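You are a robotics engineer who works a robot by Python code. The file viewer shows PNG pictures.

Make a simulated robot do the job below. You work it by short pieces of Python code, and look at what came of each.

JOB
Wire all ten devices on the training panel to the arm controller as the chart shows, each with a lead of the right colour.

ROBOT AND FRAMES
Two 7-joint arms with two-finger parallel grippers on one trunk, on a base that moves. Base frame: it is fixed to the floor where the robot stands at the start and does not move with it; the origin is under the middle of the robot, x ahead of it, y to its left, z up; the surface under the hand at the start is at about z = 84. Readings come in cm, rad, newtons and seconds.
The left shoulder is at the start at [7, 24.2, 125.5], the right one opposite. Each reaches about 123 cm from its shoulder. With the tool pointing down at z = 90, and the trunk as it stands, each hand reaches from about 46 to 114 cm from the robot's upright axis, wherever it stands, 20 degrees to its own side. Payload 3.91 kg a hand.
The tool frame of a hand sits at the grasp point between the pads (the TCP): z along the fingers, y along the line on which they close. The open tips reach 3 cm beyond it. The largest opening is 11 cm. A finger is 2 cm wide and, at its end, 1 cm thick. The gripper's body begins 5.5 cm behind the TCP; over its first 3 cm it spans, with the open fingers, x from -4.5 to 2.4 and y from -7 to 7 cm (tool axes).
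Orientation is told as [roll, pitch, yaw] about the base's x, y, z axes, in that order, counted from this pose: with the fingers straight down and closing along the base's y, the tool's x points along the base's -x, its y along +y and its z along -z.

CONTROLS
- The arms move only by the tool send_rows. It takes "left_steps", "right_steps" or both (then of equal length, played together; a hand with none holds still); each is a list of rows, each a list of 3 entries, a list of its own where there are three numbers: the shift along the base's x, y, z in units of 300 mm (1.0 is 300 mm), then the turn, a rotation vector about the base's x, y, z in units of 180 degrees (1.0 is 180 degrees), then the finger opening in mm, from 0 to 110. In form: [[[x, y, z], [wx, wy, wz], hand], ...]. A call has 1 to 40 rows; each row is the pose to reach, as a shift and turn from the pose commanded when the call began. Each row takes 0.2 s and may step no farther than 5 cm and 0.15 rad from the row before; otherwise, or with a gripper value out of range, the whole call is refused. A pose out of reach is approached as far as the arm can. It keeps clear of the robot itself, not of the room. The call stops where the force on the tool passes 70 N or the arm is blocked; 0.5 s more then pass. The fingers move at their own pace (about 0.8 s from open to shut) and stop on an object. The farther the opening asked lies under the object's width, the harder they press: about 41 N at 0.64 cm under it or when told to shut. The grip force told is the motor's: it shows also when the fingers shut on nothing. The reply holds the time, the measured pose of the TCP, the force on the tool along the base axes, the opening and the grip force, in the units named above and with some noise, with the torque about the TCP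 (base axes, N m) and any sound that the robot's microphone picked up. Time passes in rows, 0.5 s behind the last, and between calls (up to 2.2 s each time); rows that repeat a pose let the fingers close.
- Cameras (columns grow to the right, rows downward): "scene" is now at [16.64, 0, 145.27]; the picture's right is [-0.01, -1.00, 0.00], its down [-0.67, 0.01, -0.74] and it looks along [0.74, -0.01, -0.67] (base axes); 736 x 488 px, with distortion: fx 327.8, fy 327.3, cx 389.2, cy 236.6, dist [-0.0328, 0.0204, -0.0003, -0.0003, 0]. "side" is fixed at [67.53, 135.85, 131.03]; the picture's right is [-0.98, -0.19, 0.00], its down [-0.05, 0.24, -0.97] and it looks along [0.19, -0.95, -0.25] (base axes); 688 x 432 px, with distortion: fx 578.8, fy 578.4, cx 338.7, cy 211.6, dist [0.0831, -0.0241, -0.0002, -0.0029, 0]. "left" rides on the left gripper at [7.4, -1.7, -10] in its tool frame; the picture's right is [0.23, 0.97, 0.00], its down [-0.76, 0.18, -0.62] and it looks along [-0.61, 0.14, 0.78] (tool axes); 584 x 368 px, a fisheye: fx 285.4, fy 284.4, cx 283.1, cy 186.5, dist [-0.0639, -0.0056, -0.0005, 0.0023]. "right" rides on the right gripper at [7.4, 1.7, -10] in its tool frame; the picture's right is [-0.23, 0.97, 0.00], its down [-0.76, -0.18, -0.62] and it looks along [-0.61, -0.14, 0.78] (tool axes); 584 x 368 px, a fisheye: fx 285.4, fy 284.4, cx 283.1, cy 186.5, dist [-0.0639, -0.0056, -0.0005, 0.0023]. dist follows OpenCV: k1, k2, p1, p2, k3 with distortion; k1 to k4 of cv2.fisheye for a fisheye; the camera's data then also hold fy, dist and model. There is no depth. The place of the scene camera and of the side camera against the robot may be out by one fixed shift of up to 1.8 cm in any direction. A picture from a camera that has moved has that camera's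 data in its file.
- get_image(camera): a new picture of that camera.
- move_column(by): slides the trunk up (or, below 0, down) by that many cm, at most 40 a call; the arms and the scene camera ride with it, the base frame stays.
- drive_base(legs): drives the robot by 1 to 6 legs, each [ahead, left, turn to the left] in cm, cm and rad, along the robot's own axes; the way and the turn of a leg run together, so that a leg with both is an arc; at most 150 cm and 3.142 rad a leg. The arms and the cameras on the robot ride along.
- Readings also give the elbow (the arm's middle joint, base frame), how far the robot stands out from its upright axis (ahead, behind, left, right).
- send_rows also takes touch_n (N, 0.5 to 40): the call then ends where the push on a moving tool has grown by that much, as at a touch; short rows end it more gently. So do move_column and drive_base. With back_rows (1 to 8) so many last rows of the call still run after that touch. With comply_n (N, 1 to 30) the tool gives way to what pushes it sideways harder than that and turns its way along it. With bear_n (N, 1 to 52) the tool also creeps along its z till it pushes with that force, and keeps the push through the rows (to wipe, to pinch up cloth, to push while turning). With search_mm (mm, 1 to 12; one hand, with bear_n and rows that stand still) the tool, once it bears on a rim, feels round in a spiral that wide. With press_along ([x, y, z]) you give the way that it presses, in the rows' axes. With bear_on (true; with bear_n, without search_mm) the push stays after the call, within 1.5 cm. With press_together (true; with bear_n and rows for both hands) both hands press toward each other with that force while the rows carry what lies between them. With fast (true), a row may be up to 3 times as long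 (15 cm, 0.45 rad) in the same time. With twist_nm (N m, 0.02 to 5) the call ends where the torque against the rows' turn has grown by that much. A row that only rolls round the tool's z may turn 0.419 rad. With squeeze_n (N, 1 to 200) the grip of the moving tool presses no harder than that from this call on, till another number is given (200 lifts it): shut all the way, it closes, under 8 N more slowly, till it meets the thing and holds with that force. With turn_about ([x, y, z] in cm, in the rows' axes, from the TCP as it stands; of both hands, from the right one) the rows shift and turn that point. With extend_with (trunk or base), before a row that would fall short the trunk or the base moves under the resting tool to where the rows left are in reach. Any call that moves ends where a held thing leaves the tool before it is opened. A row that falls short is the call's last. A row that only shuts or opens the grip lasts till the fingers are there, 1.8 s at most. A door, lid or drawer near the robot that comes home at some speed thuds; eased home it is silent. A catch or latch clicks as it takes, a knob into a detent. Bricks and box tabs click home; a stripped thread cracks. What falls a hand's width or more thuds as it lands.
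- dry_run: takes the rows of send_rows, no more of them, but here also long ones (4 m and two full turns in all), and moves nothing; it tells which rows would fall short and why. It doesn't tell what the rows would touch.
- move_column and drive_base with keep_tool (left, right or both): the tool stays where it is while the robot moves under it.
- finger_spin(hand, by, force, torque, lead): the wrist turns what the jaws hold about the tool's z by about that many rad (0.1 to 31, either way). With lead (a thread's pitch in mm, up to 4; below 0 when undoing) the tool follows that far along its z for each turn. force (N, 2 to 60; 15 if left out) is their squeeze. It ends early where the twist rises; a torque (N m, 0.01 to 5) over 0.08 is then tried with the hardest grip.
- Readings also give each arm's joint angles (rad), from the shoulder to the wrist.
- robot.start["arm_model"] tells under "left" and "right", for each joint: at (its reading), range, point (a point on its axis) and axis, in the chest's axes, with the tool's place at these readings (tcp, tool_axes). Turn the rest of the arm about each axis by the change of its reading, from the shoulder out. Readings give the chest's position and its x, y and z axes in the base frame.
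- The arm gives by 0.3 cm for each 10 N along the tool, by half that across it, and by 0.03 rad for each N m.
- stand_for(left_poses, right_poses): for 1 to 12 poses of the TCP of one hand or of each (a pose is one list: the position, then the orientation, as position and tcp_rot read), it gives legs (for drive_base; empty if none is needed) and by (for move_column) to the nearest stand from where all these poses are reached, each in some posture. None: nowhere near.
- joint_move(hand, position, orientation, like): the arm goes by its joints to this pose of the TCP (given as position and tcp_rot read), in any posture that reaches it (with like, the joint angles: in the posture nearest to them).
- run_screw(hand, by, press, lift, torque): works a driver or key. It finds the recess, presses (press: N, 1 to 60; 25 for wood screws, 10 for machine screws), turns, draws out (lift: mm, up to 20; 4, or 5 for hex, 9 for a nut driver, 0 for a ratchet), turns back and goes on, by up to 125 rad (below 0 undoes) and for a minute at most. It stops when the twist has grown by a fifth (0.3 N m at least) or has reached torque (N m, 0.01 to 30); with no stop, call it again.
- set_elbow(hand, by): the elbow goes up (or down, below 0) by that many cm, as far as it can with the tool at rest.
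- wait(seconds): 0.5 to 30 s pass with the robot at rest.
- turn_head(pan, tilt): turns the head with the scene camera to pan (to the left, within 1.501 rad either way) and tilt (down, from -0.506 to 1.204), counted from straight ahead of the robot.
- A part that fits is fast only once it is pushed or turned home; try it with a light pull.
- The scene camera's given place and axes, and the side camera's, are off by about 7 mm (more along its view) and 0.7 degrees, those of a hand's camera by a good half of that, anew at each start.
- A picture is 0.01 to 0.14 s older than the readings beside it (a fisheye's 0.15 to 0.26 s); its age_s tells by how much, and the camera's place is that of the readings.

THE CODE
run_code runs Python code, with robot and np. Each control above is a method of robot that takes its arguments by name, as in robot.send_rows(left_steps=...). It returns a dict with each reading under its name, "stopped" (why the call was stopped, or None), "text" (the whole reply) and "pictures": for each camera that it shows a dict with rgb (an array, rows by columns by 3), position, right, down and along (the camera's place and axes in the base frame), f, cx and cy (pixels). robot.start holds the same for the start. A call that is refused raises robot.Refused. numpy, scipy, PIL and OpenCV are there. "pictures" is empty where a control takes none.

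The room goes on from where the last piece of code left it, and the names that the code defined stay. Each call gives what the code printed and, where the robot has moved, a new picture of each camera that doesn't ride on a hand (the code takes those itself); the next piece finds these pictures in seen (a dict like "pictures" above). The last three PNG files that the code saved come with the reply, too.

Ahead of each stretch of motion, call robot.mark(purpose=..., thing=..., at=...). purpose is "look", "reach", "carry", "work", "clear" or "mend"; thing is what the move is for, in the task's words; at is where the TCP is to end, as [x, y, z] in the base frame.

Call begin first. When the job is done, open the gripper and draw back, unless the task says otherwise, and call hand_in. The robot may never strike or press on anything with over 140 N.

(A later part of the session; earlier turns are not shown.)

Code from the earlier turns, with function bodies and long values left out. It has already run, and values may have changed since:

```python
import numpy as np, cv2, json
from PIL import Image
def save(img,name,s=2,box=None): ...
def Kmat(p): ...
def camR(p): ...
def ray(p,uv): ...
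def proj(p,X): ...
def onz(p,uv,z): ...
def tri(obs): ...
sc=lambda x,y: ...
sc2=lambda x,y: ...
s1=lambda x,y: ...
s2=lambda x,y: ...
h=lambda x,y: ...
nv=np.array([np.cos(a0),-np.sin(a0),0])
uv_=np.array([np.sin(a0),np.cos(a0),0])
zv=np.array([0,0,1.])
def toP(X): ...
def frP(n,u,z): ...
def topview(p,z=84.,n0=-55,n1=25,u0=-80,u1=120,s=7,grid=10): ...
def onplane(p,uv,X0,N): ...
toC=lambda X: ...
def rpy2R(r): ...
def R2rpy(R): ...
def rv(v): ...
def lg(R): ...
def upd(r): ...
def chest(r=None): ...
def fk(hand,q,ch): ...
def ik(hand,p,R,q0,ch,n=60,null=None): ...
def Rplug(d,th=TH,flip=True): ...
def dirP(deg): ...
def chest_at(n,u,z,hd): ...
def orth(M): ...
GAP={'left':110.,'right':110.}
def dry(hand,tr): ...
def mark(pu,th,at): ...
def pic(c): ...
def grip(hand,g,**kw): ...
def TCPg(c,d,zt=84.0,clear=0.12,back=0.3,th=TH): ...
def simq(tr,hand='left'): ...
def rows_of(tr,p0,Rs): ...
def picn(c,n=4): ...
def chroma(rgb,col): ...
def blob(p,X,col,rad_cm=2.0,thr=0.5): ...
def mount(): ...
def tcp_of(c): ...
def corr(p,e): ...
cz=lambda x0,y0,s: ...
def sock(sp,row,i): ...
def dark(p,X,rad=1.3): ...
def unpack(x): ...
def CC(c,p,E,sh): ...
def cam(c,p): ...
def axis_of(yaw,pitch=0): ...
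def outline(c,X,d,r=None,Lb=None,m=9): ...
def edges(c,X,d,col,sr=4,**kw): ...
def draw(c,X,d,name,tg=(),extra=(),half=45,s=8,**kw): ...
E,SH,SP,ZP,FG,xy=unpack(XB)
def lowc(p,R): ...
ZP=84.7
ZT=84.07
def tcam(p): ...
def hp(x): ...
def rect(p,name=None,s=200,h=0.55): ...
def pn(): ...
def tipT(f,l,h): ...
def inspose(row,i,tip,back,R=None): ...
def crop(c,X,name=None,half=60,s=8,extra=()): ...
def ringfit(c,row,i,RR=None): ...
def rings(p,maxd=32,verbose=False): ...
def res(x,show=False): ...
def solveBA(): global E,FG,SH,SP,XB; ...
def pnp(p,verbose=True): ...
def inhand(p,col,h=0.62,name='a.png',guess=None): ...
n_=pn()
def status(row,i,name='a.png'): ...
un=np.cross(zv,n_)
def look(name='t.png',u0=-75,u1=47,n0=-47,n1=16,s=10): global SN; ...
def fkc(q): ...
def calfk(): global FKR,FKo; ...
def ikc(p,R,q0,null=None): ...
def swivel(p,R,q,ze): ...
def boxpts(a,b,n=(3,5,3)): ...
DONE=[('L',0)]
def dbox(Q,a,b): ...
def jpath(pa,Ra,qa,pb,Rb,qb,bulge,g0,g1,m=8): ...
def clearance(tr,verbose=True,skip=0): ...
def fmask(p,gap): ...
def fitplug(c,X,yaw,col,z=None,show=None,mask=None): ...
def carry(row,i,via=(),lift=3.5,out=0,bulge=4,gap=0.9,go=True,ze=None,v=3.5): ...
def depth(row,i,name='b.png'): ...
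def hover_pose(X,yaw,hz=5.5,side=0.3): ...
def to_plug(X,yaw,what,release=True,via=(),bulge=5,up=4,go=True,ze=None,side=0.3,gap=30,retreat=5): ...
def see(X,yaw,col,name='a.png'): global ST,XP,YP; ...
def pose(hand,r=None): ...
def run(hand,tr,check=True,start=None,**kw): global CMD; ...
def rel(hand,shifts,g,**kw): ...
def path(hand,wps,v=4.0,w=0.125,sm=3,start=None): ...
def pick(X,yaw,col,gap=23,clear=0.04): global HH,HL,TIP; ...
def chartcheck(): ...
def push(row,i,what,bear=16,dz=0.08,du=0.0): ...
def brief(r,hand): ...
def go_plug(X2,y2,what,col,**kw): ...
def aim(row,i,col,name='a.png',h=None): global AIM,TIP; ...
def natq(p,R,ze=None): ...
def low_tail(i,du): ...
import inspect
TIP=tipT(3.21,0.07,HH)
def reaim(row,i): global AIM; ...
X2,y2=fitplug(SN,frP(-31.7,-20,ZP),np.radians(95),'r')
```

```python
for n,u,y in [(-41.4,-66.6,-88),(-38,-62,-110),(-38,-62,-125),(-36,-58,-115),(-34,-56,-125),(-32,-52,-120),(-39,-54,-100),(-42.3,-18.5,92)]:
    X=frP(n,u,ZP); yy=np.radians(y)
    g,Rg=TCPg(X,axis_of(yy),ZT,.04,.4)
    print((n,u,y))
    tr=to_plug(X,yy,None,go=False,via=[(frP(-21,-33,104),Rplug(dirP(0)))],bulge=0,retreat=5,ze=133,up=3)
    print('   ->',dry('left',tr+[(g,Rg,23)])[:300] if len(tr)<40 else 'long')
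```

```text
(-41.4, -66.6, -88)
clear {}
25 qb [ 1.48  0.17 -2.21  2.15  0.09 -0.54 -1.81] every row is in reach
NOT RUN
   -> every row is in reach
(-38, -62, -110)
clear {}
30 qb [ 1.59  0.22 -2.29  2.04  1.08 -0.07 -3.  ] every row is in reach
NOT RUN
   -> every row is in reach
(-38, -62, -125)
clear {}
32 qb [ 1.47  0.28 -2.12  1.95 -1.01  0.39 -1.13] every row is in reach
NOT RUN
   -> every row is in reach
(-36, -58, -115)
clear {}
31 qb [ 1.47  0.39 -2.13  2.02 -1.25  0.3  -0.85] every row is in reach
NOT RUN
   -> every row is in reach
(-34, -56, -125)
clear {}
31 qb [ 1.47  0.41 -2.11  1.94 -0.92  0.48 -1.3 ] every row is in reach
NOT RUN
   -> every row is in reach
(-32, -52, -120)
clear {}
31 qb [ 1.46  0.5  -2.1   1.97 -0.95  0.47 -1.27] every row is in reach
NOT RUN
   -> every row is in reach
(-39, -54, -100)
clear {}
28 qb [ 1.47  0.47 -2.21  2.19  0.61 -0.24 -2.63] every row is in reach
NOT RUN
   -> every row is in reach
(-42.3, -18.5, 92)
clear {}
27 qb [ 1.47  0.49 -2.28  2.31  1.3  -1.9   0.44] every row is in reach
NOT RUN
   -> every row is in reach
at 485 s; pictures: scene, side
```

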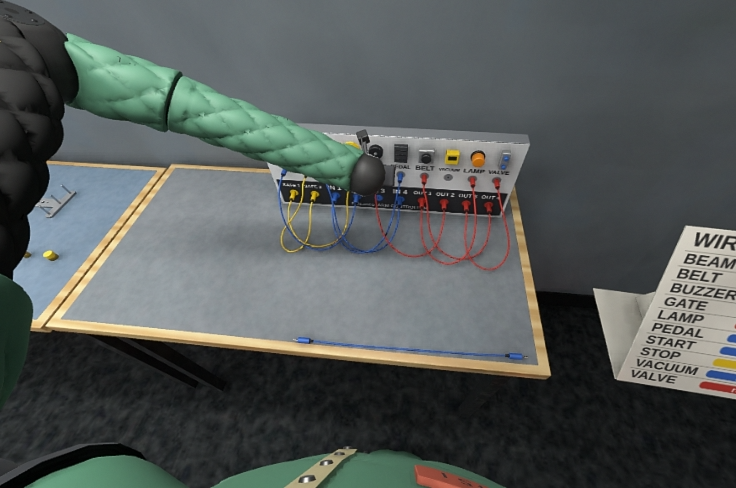

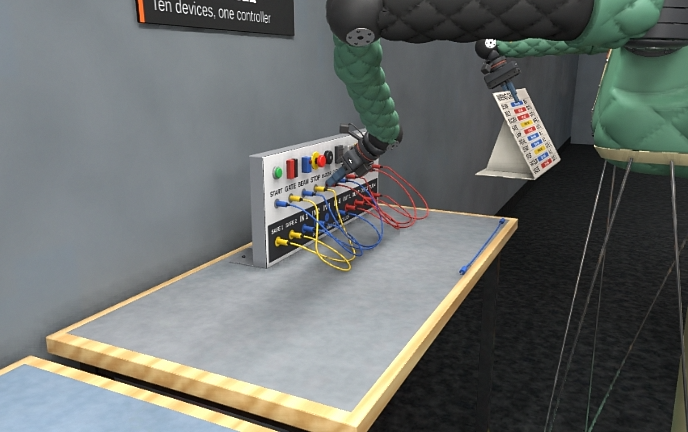

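```python
X2,y2=fitplug(SN,frP(-42.3,-18.5,ZP),np.radians(92),'b')
go_plug(X2,y2,('red plug in BUZZER','blue lead for VACUUM and IN 3'),'b',via=[(frP(-19,-30,104),Rplug(dirP(10)))],bulge=0,retreat=5,ze=133,up=2.5)
```

```text
plug [-42.36 -18.53  84.7 ] yaw 90.3 r 0.600 L 2.59 n 31 med 0.19
clear {}
24 qb [ 1.48  0.47 -2.31  2.31  1.29 -1.88  0.43] every row is in reach
NOT RUN
clear {}
24 qb [ 1.48  0.47 -2.31  2.31  1.29 -1.88  0.43] every row is in reach
t 485.4 | P [ -3.08 -30.88 101.35] F [ 0.1 -0.6 -0.3] gap 2.83 q [ 1.6  0.6 -2.2  2.   0.4 -1.1 -1.3] elb [-29.  10. 141.]
  read-cmd [-0.14  0.06 -0.01] rot [ 0. -0. -1.]
t 490.7 | P [-42.79 -20.53  92.3 ] F [0. 1. 0.] gap 2.96 q [ 1.4  0.5 -2.3  2.3  1.2 -1.9  0.4] elb [-28.   6. 130.]
pnp [] res nan px dp [0. 0. 0.] dR [-0.  0.  0.]
plug [-42.66 -18.43  84.7 ] yaw 91.2 r 0.600 L 2.53 n 31 med 0.04
at 491 s; pictures: scene, side, a.png
```

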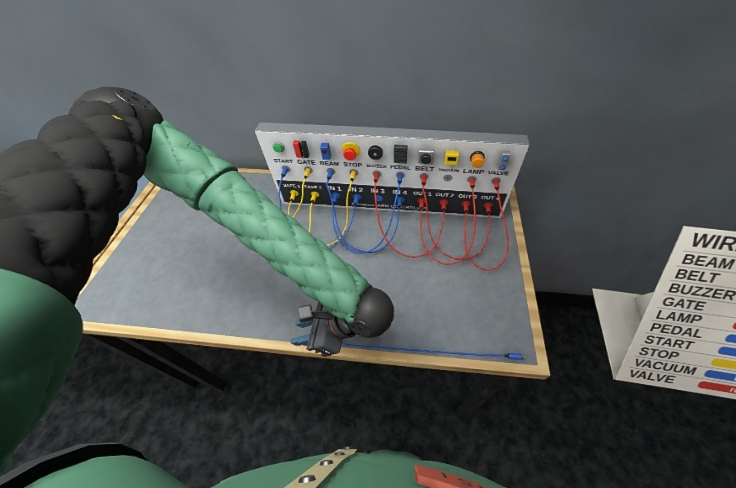

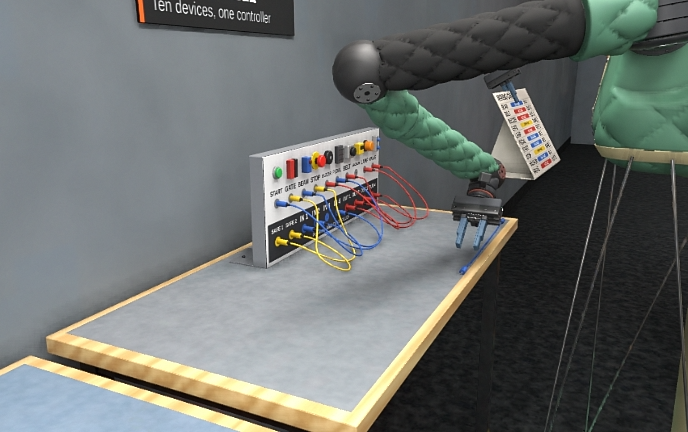

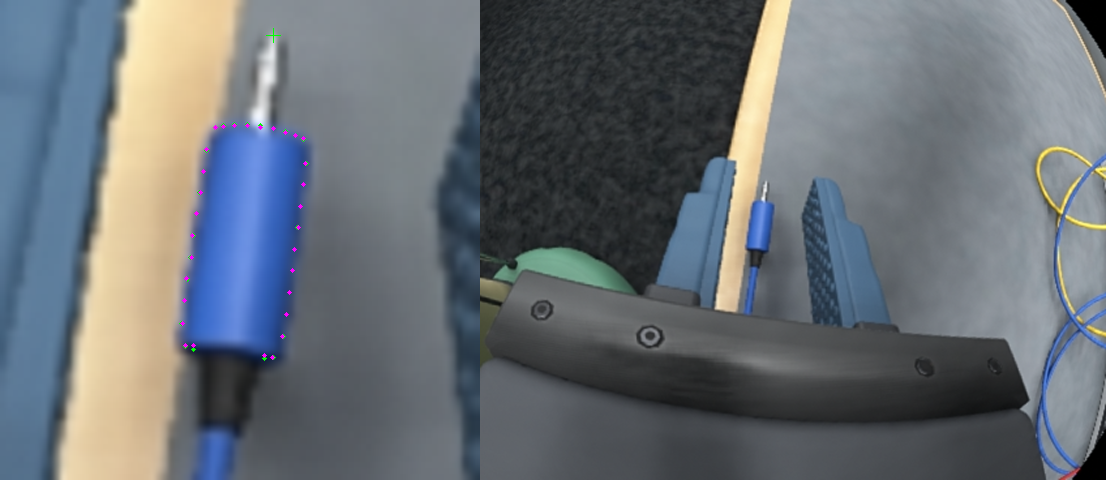

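```python
if pick(XP*.65+X2*.35,(YP+y2)/2,'b'):
    mark('carry','blue plug to IN 3',inspose('L',4,TIP,0.9)[0])
    p,R=pose('left'); lt=low_tail(4,2.3)
    wps=[(p+zv*1.2+un*.2+n_*.2,R,0,1.2),(p+zv*3.5+n_*2.5+un*1.2,R,0,2),(frP(-32,-19,93),Rplug(dirP(55)),0),(frP(-24,-24.5,94),Rplug(dirP(14)),0),(lt[0][0]+zv*1.2,)+lt[0][1:]]+lt[1:]
    tr=path('left',wps,sm=2.5,v=3.5); clearance(tr); print(len(tr)); TIP0=TIP.copy()
    if run('left',tr): aim('L',4,'b')
```

```text
clear {'body-table': (2.9, 5), 'fing-table': (0.1, 5)}
  read-cmd [-0.16 -0.07 -0.05] rot [-1. -2.  3.]
t 493.0 | P [-42.53 -20.61  86.79] F [-0.3  0.2 -0.2] gap 1.14 q [ 1.3  0.5 -2.3  2.2  1.2 -1.8  0.4] elb [-28.   4. 127.]
corner z 84.09 84.09 h 0.6
front arc 2.04 width 1.21 l0 0.02 yaw 0.6 -> tip f 3.29 l 0.04
clear {'body-table': (3.0, 0), 'fing-panel': (2.7, 27), 'fing-table': (0.2, 0), 'fing-plugs': (3.5, 22)}
28
  read-cmd [-0.02  0.03 -0.15] rot [-0. -0. -3.]
t 499.1 | P [ -5.64 -30.96  91.36] F [ 0.3 -0.6 -0.4] gap 1.14 q [ 1.4  0.6 -2.2  1.9  0.2 -1.1 -1.2] elb [-30.  10. 132.]
pnp ['U5', 'L1', 'L2', 'L3', 'L4', 'L5', 'L6', 'L7'] res 0.15 px dp [ 0.   -0.02 -0.07] dR [2.33 0.97 0.69]
front arc 2.01 width 1.19 l0 0.03 yaw 1.0 -> tip f 3.26 l 0.06
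tip-socket pnp [-1.05 -0.03 -0.18] cmd [-0.93  0.02  0.07] read [-0.95  0.03 -0.07]
at 499 s; pictures: scene, side, a.png
```

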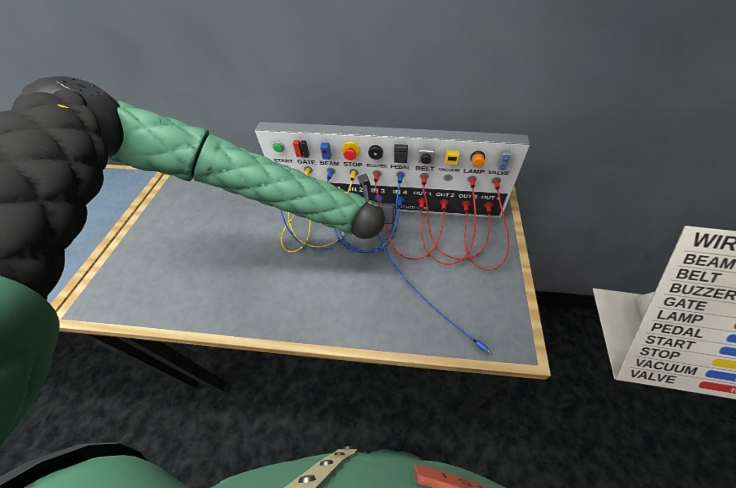

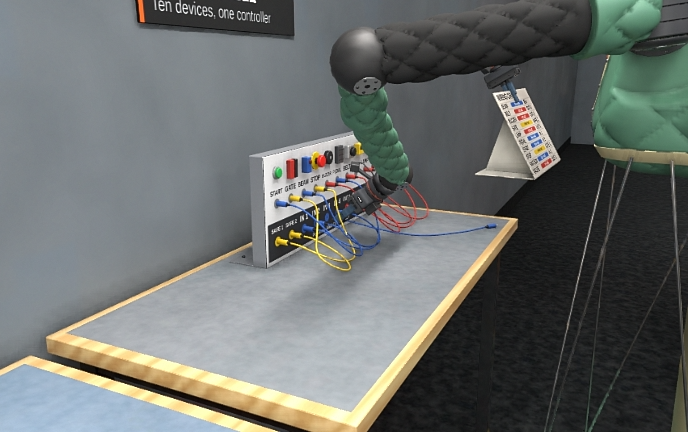

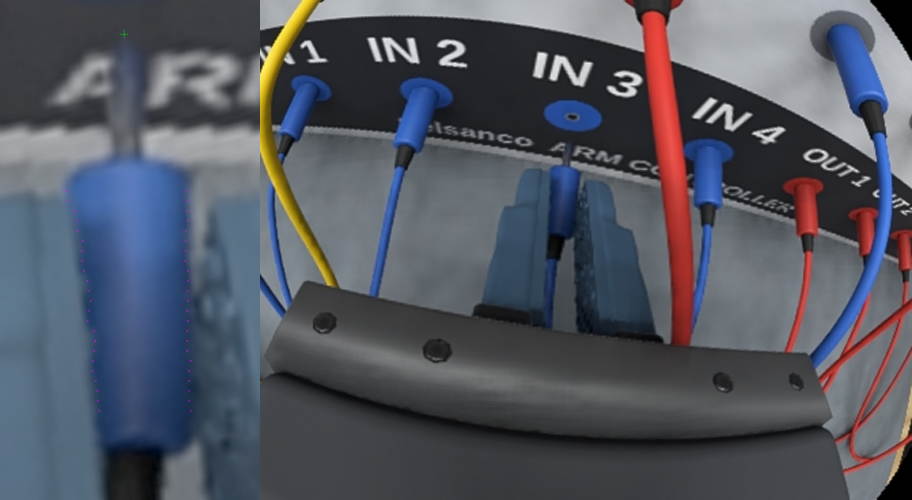

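```python
r=push('L',4,'blue plug into IN 3')
look('a.png',u0=-75,u1=5,n0=-50,s=14)
```

```text
read-cmd [-0.08 -0.07 -0.05] rot [-1.  0. -2.]
t 500.1 | P [ -5.07 -31.06  91.61] F [-0.5  0.5 -0.8] gap 1.14 q [ 1.4  0.6 -2.2  1.9  0.2 -1.1 -1.2] elb [-30.  10. 133.]
  read-cmd [-0. -0.  0.] rot [0. 0. 0.]
t 504.5 | P [ -3.07 -30.95  91.68] F [-2.6  0.6  0.9] gap 1.14 q [ 1.5  0.6 -2.1  1.8  0.3 -1.1 -1.2] elb [-29.   9. 133.]
   >> the left tool went since the first touch: [0.93, -0.25, 0.11]
   >> heard: snap
   >> stopped in row 2 (left hand): it sank and bears again, or is held from two sides
tip-socket [1.45 0.08 0.11] 5
  read-cmd [0. 0. 0.] rot [0. 0. 0.]
t 505.8 | P [ -3.07 -30.94  91.69] F [-0.2  0.9 -0.8] gap 1.14 q [ 1.5  0.6 -2.1  1.8  0.3 -1.1 -1.2] elb [-29.   9. 133.]
   >> stopped in row 4 (left hand): the force on the tool changed by as much as was asked
tip-socket [1.45 0.08 0.11] 5
HOLDS [('L', 0), ('U', 3), ('L', 5), ('U', 2), ('L', 2), ('U', 5), ('L', 9), ('U', 6), ('L', 1), ('U', 1), ('U', 9), ('L', 8), ('U', 8), ('L', 6), ('L', 3), ('U', 0), ('L', 7), ('U', 4), ('L', 4)]
at 506 s; pictures: scene, side, b.png, a.png
```

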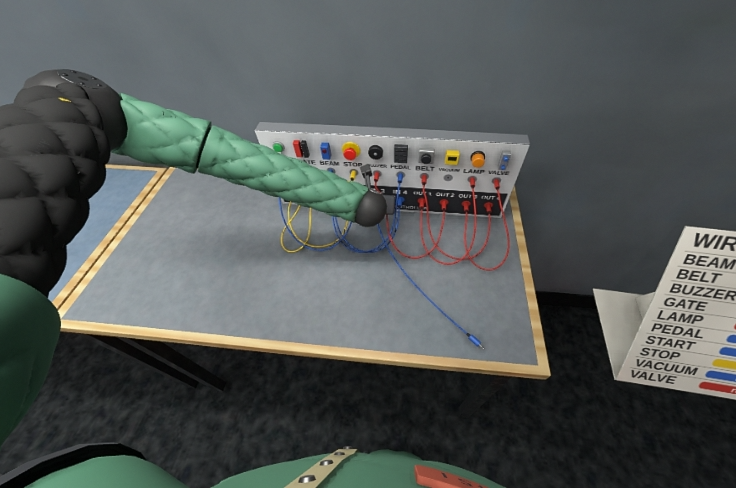

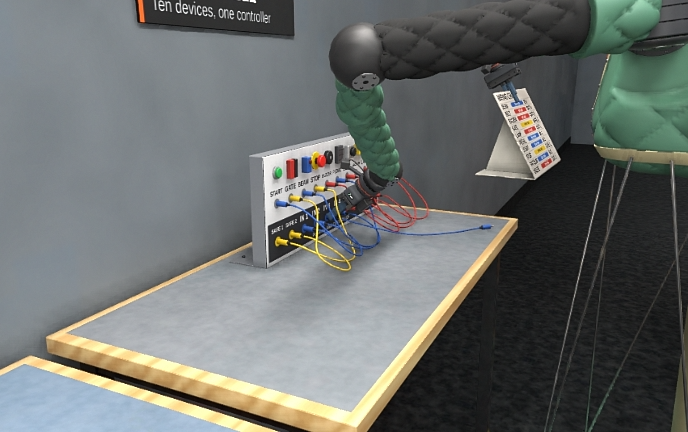

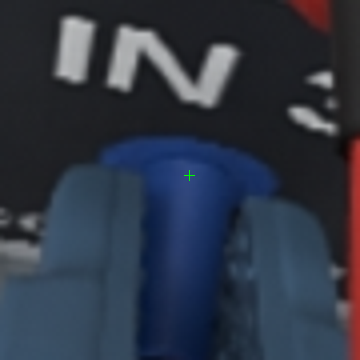

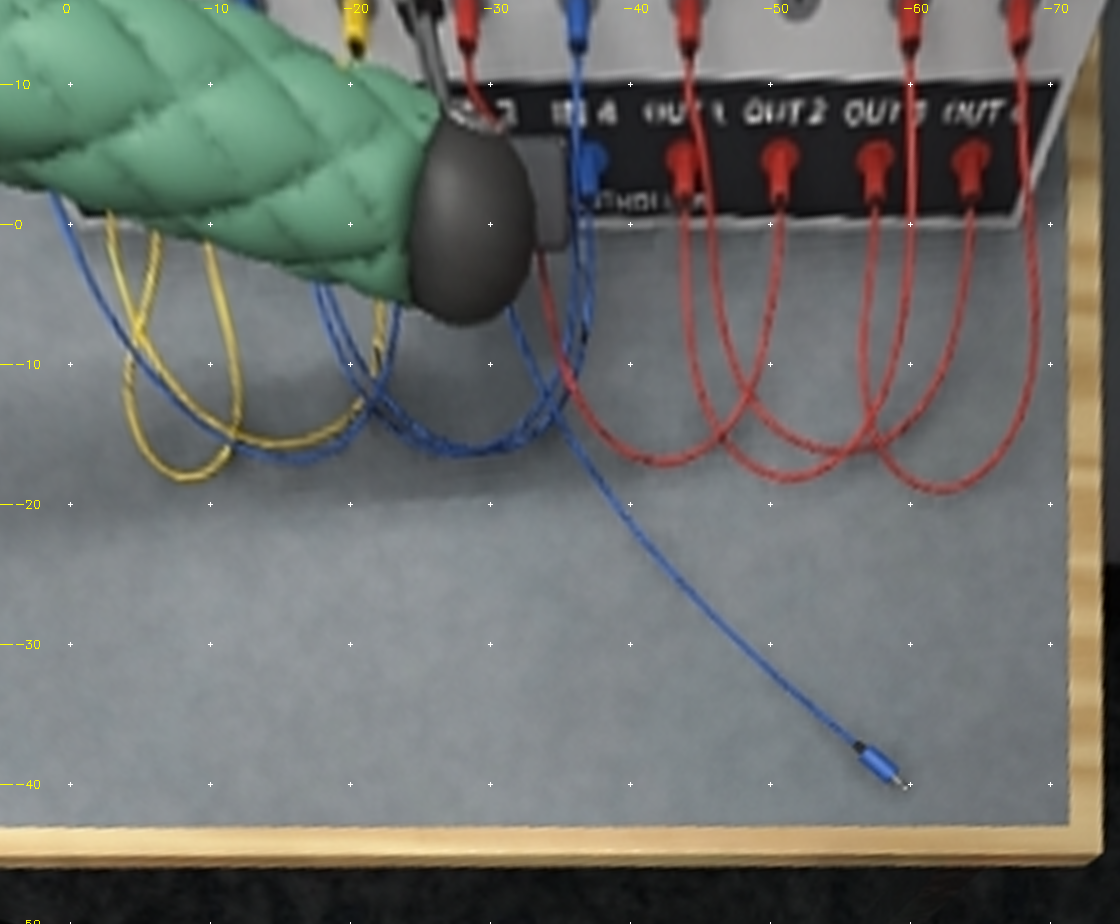

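```python
X2,y2=fitplug(SN,frP(-38.6,-57.8,ZP),np.radians(-133),'b')
via=[(frP(-21,-31.5,101.5),Rplug(dirP(-5)))]
tr=to_plug(X2,y2,None,go=False,via=via,bulge=0,retreat=7,ze=133,up=3)
for p,R,g in tr[::2]: print(toP(p).round(1), toP(p-R[:,2]*20).round(1), round(np.degrees(np.arctan2(R[:,2]@uv_,R[:,2]@nv))))
g,Rg=TCPg(X2,axis_of(y2),ZT,.04,.4); print(dry('left',tr+[(g,Rg,23)]))
```

```text
plug [-38.53 -57.72  84.7 ] yaw -131.3 r 0.600 L 2.60 n 31 med 0.04
clear {}
32 qb [ 1.47  0.35 -2.12  1.97 -0.94  0.5  -1.31] every row is in reach
NOT RUN
[ -3.3 -30.9  91.9] [-18.3 -31.2 105.1] 1
[ -5.3 -31.   93.2] [-20.2 -31.2 106.4] 1
[ -8.7 -31.   95.5] [-23.7 -31.2 108.7] 1
[-14.1 -31.2  98.2] [-29.2 -30.8 111.4] -1
[-19.3 -32.7 100.9] [-34.6 -30.6 113.6] -8
[-20.5 -37.4 102. ] [-35.6 -31.5 113.7] -21
[-20.8 -43.  102.6] [-34.6 -32.9 112.9] -36
[-22.1 -48.  103.1] [-33.6 -34.4 112.2] -50
[-24.2 -52.1 103.2] [-32.5 -35.8 111.4] -63
[-26.8 -55.1 102.9] [-31.4 -37.3 110.7] -76
[-29.7 -57.1 102. ] [-30.3 -38.8 110.1] -88
[-32.4 -58.  100.6] [-29.2 -40.5 109.5] -101
[-34.7 -57.9  98.6] [-28.1 -42.2 109. ] -113
[-36.3 -57.   96.3] [-27.2 -43.9 108.3] -125
[-36.9 -56.4  93.6] [-26.8 -44.8 106.4] -131
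[-36.9 -56.4  92.3] [-26.8 -44.9 105.2] -131
every row is in reach
at 506 s; pictures: scene, side
```

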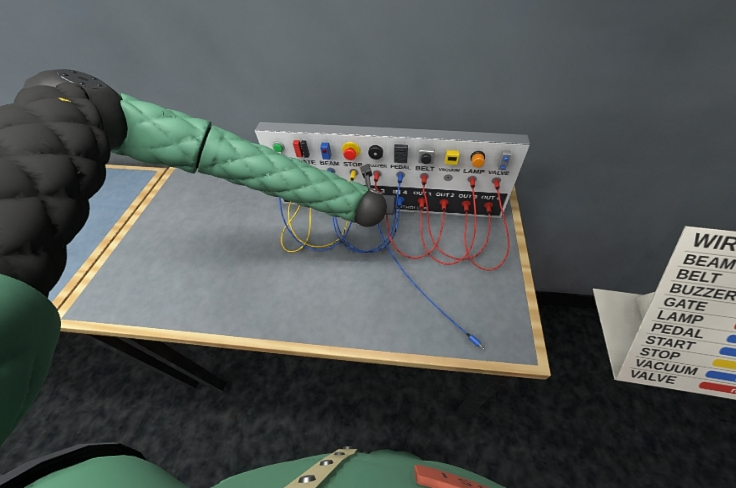

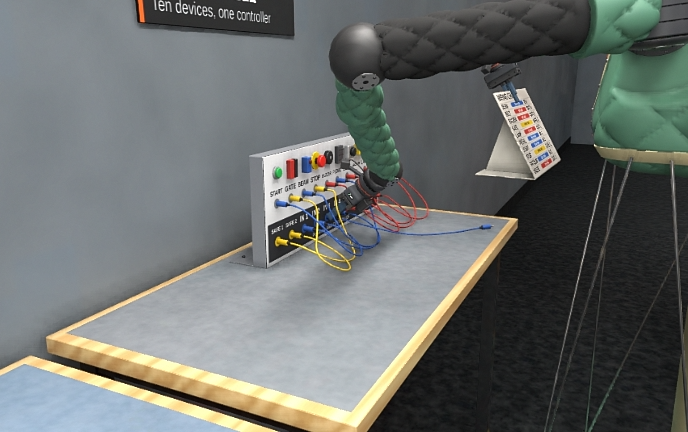

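```python
go_plug(X2,y2,('blue plug in IN 3','other plug of the blue lead, for VACUUM'),'b',via=via,bulge=0,retreat=7,ze=133,up=3)
```

```text
clear {}
32 qb [ 1.47  0.35 -2.12  1.97 -0.94  0.5  -1.31] every row is in reach
NOT RUN
clear {}
32 qb [ 1.47  0.35 -2.12  1.97 -0.94  0.5  -1.31] every row is in reach
t 506.4 | P [ -3.08 -30.96  91.69] F [-0.5  0.5  0.9] gap 2.85 q [ 1.5  0.6 -2.1  1.8  0.3 -1.1 -1.2] elb [-29.   9. 133.]
  read-cmd [-0.2   0.05  0.07] rot [ 1.  3. -0.]
t 513.2 | P [-37.14 -56.32  92.38] F [0.2 0.4 0.5] gap 2.94 q [ 1.5  0.3 -2.2  1.9 -0.7  0.4 -1.5] elb [-24.  -4. 134.]
pnp [] res nan px dp [-0. -0.  0.] dR [-0.  0.  0.]
plug [-38.22 -57.8   84.7 ] yaw -131.6 r 0.600 L 2.58 n 31 med 0.04
at 513 s; pictures: scene, side, a.png
```

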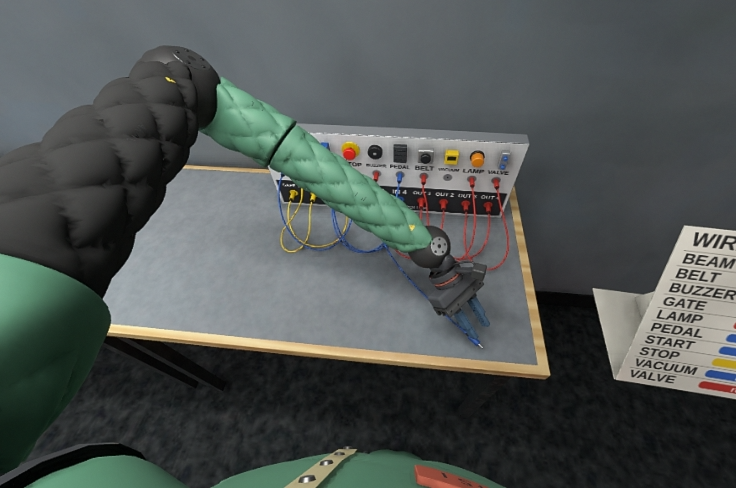

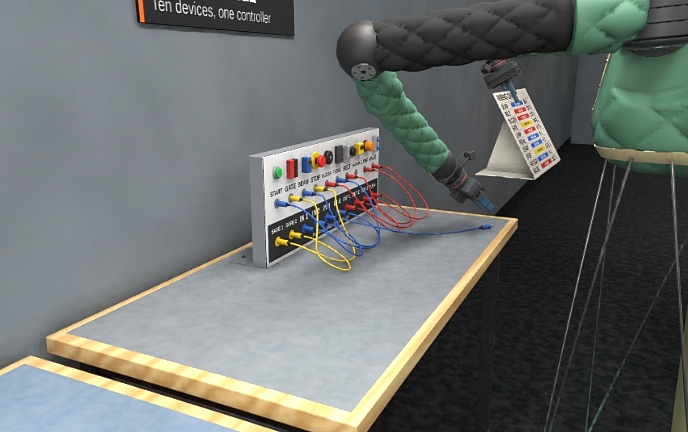

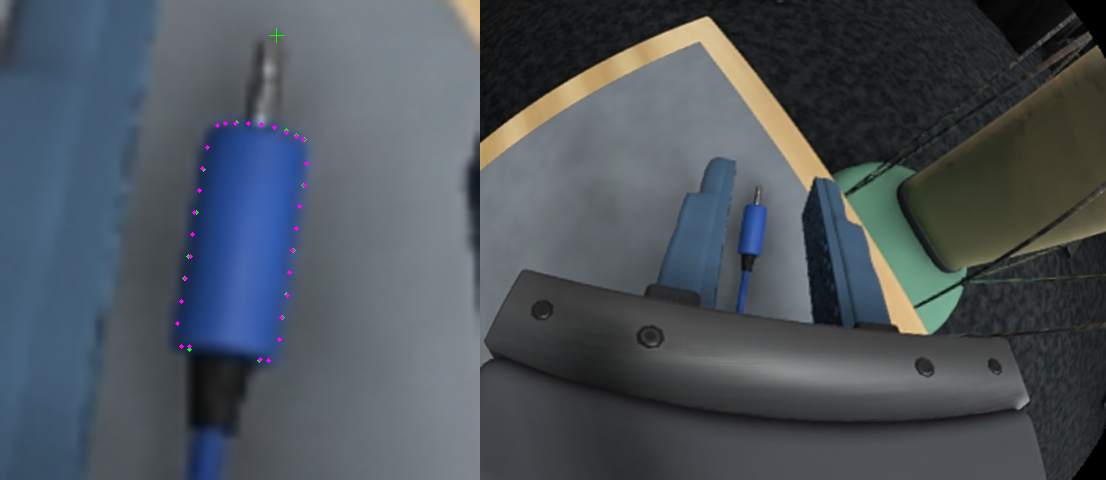

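```python
if pick(XP*.65+X2*.35,(YP+y2)/2,'b'):
    tr=carry('U',7,lift=4,out=-2.5,bulge=2,ze=138,go=False)
    L4=sock(SP,'L',4)
    for p,R,g in tr[::2]: print(toP(p).round(1), round(np.linalg.norm(p+R@TIP-L4),1), round(np.degrees(np.arctan2(R[:,2]@uv_,R[:,2]@nv))))
```

```text
clear {'body-table': (2.8, 5), 'fing-table': (0.0, 5)}
  read-cmd [-0.2   0.02 -0.02] rot [3. 7. 3.]
t 515.4 | P [-37.12 -56.2   86.75] F [ 0.1 -0.4 -0.2] gap 1.16 q [ 1.4  0.3 -2.2  1.8 -0.8  0.4 -1.6] elb [-24.  -5. 129.]
corner z 83.95 84.06 h 0.66
front arc 1.90 width 1.14 l0 -0.04 yaw -0.0 -> tip f 3.15 l -0.05
clear {'body-table': (3.0, 0), 'fing-panel': (2.5, 27), 'fing-dev': (3.4, 27), 'fing-table': (0.2, 0), 'fing-plugs': (3.0, 21)}
28 qb [ 1.56  0.27 -2.1   1.88  0.47 -1.32 -1.13]
every row is in reach
[-36.9 -56.2  86.9] 49.8 -131
[-36.2 -56.2  88.4] 49.1 -131
[-34.1 -57.1  90.9] 47.9 -127
[-31.6 -59.5  92.9] 47.4 -115
[-28.7 -61.6  94.7] 46.7 -102
[-25.4 -62.8  96.2] 45.2 -89
[-21.9 -62.9  97.4] 42.8 -76
[-18.3 -62.1  98.3] 39.8 -63
[-15.  -60.3  99. ] 36.1 -50
[-12.1 -57.8  99.5] 31.9 -36
[ -9.9 -54.6 100. ] 27.4 -20
[ -8.2 -51.5 100.6] 23.3 -6
[ -6.6 -50.1 100.9] 21.5 0
[ -5.6 -50.1 100.9] 21.4 0
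at 515 s; pictures: scene, side
```

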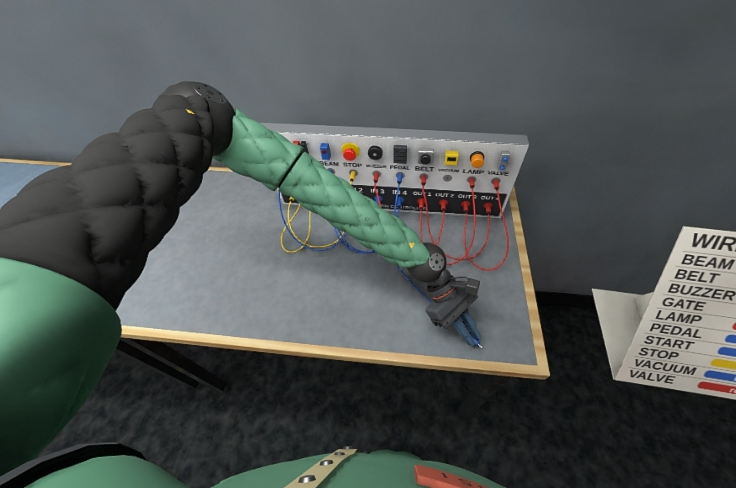

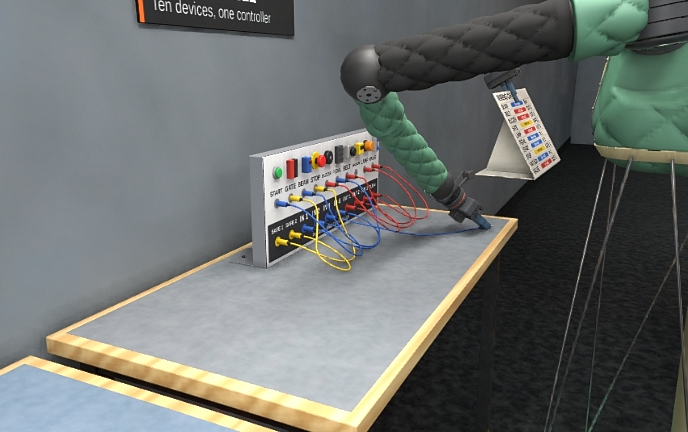

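```python
kw=dict(via=[(frP(-21,-50,100.7),Rplug(dirP(-22)))],lift=4,out=-2.5,bulge=0,ze=136)
tr=carry('U',7,go=False,**kw)
dmax=max(np.linalg.norm(p+R@TIP-L4) for p,R,g in tr)
for p,R,g in tr[::3]: print(toP(p+R@TIP).round(1), round(np.degrees(np.arctan2(R[:,2]@uv_,R[:,2]@nv))))
print(dmax)
if dmax<50 and dry('left',tr)=='every row is in reach':
    mark('carry','blue plug to VACUUM',tr[-1][0])
    if carry('U',7,**kw): aim('U',7,'b')
```

```text
clear {'body-table': (3.0, 0), 'fing-panel': (2.5, 28), 'fing-dev': (3.4, 28), 'fing-table': (0.2, 0)}
29 qb [ 1.52  0.29 -2.05  1.88  0.45 -1.34 -1.17]
every row is in reach
[-40.1 -59.8  84.9] -131
[-38.5 -60.1  87.7] -130
[-34.9 -63.4  91.7] -116
[-30.2 -66.   94.9] -96
[-24.8 -65.6  97.1] -77
[-20.2 -62.2  98.1] -57
[-17.3 -56.1  98.5] -36
[-11.9 -51.4  98.7] -15
[ -3.5 -50.3  98.8] -2
[ -0.8 -50.1  98.8] 0
49.80809754859948
clear {'body-table': (3.0, 0), 'fing-panel': (2.5, 28), 'fing-dev': (3.4, 28), 'fing-table': (0.2, 0)}
29 qb [ 1.52  0.29 -2.05  1.88  0.45 -1.34 -1.17]
  read-cmd [-0.07 -0.05 -0.01] rot [-1.  2.  2.]
t 521.5 | P [ -5.54 -50.16 100.85] F [ 0.3  0.5 -0.8] gap 1.16 q [ 1.6  0.3 -2.1  1.8  0.5 -1.3 -1.1] elb [-23.  -7. 139.]
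pnp ['U4', 'U5', 'U6', 'U7', 'U8', 'U9', 'L6', 'L8'] res 0.07 px dp [-0.15 -0.09  0.01] dR [0.7  1.06 0.15]
front arc 1.89 width 1.16 l0 -0.01 yaw -1.3 -> tip f 3.14 l -0.05
tip-socket pnp [-1.23 -0.07 -0.06] cmd [-0.91 -0.01  0.  ] read [-0.99 -0.05 -0.01]
at 522 s; pictures: scene, side, a.png
```

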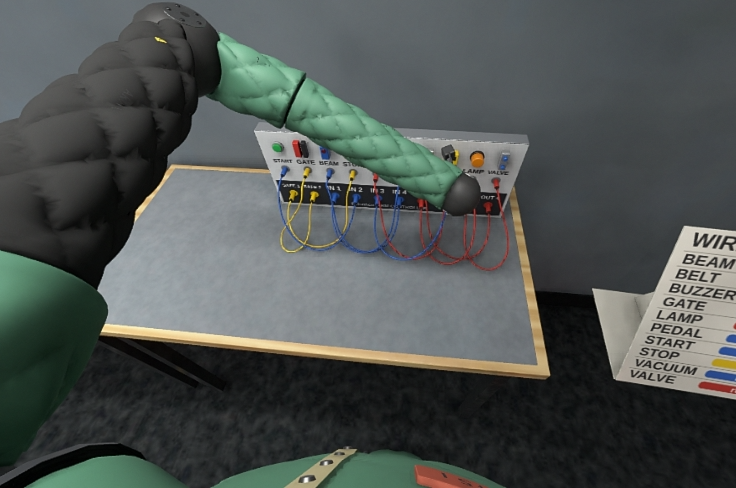

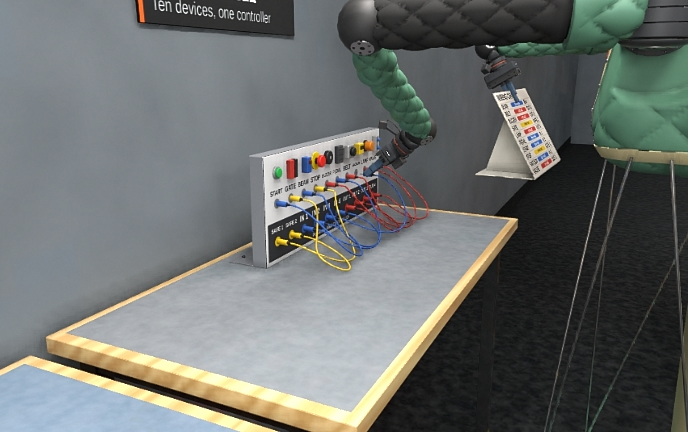

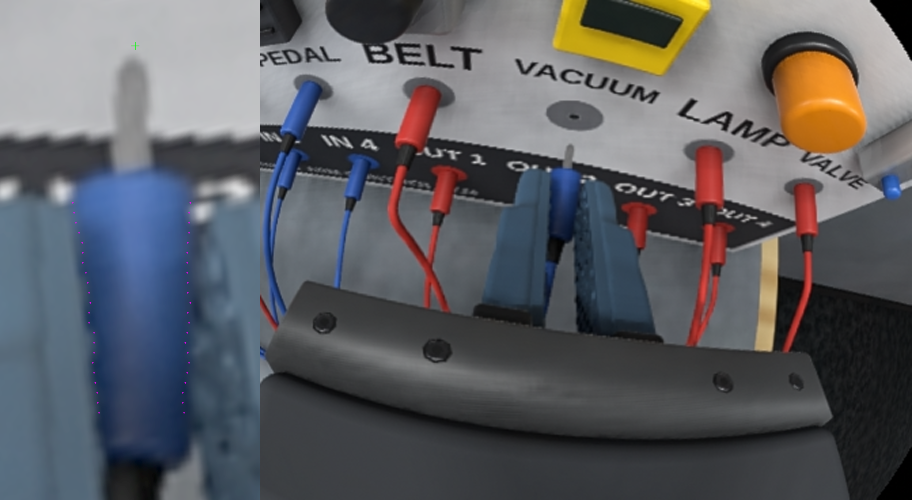

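```python
r=push('U',7,'blue plug into VACUUM')
print(len(DONE))
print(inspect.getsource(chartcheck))
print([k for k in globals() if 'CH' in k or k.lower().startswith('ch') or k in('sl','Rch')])
```

```text
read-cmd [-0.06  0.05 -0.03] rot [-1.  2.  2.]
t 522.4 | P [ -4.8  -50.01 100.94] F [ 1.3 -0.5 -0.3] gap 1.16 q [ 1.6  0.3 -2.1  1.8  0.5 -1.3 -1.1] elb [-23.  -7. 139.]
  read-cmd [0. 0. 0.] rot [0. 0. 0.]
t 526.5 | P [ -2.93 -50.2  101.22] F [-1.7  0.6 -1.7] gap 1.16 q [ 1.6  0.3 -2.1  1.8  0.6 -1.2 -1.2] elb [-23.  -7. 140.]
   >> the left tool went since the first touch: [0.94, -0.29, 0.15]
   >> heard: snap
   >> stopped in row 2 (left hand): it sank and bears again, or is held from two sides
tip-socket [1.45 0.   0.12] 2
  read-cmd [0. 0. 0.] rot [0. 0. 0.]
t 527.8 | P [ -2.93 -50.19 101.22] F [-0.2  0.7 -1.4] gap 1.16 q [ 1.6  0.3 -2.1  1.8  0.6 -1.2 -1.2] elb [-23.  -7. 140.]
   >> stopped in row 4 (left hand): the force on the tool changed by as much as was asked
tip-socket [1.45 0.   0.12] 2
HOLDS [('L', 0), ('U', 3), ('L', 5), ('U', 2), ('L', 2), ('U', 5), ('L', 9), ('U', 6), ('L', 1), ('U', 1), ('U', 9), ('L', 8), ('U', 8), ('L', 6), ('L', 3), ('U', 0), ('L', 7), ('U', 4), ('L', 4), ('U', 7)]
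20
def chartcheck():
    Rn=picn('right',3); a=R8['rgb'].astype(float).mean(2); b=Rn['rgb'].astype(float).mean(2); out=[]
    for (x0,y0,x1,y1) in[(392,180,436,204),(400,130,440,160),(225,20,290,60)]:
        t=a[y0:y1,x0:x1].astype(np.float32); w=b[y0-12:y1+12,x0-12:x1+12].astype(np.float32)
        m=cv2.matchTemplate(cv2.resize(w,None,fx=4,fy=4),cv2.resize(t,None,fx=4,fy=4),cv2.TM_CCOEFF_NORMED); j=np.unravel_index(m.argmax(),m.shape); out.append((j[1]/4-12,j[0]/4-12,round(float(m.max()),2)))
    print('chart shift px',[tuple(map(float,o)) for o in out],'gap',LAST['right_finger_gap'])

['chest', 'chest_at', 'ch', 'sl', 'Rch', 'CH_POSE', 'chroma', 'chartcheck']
at 528 s; pictures: scene, side, b.png
```

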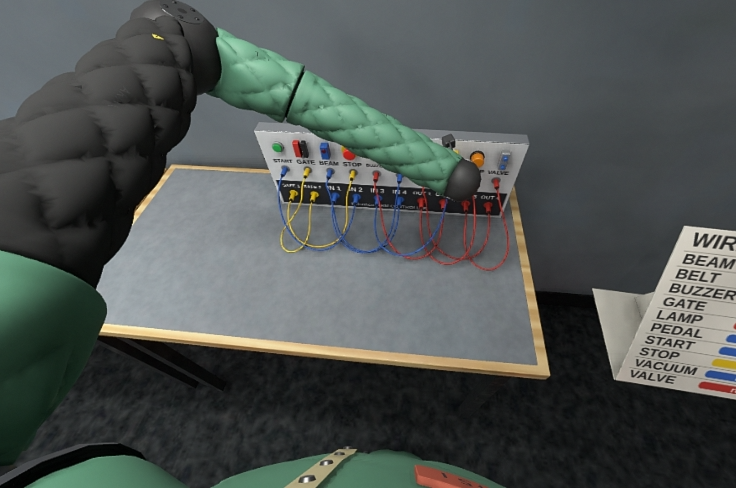

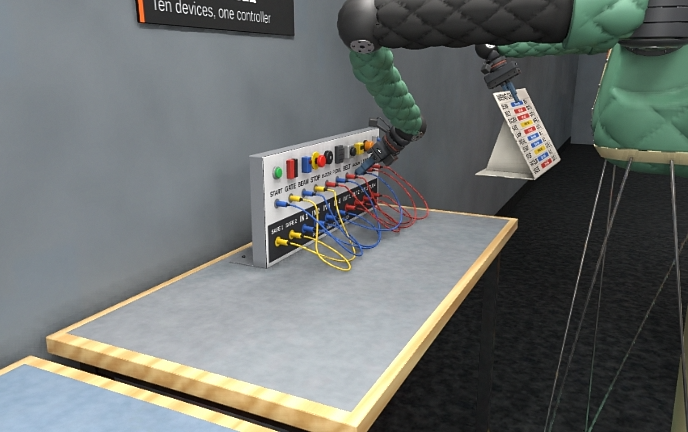

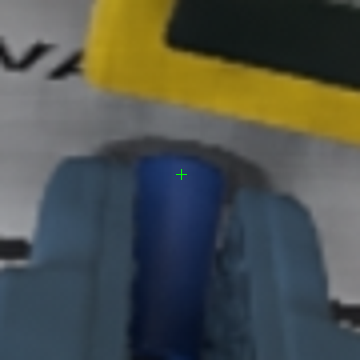

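```python
p,R=pose('left')
wps=[(p-R[:,2]*5-n_*1.5,R,28,2.0),(frP(-17,-47,107),Rplug(dirP(0)),45),(frP(-23,-20,111),Rplug(dirP(-3)),70),(frP(-26,24,112),Rplug(dirP(-25),np.radians(45)),90)]
g0=GAP['left']; GAP['left']=28
tr=path('left',wps,sm=2.5,v=4.3); GAP['left']=g0
cl=clearance(tr,skip=3); t=dry('left',tr); print(len(tr),t)
if t=='every row is in reach' and min(v[0] for v in cl.values())>0.7:
    mark('clear','blue plug in VACUUM',tr[-1][0]); grip('left',28); run('left',tr,check=False)
    s=picn('scene',5); im=s['rgb'][110:285,240:545]
    Image.fromarray(cv2.resize(im,None,fx=4.4,fy=4.4,interpolation=cv2.INTER_CUBIC)).save('a.png')
    s2=picn('side',5); Image.fromarray(cv2.resize(s2['rgb'][120:285,240:440],None,fx=5,fy=5,interpolation=cv2.INTER_CUBIC)).save('b.png')
    chartcheck(); Image.fromarray(cv2.resize(picn('right',2)['rgb'],None,fx=2,fy=2,interpolation=cv2.INTER_CUBIC)).save('c.png')
```

```text
clear {'fing-dev': (2.3, 3), 'fing-plugs': (2.6, 3)}
26 every row is in reach
t 528.5 | P [ -3.01 -50.05 101.16] F [-0.7  0.5  0.1] gap 2.85 q [ 1.6  0.3 -2.1  1.8  0.6 -1.2 -1.2] elb [-23.  -7. 140.]
  read-cmd [-0.09  0.27 -0.02] rot [-4. -1. -0.]
t 539.8 | P [-26.09  24.27 111.98] F [ 0.1 -0.6 -0.4] gap 8.96 q [-0.1  2.1 -0.7  2.   0.8  0.2 -2.3] elb [-70.  31. 165.]
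chart shift px [(0.0, 0.0, 1.0), (0.0, 0.0, 1.0), (0.0, 0.0, 1.0)] gap 0.27
at 540 s; pictures: scene, side, a.png, b.png, c.png
```

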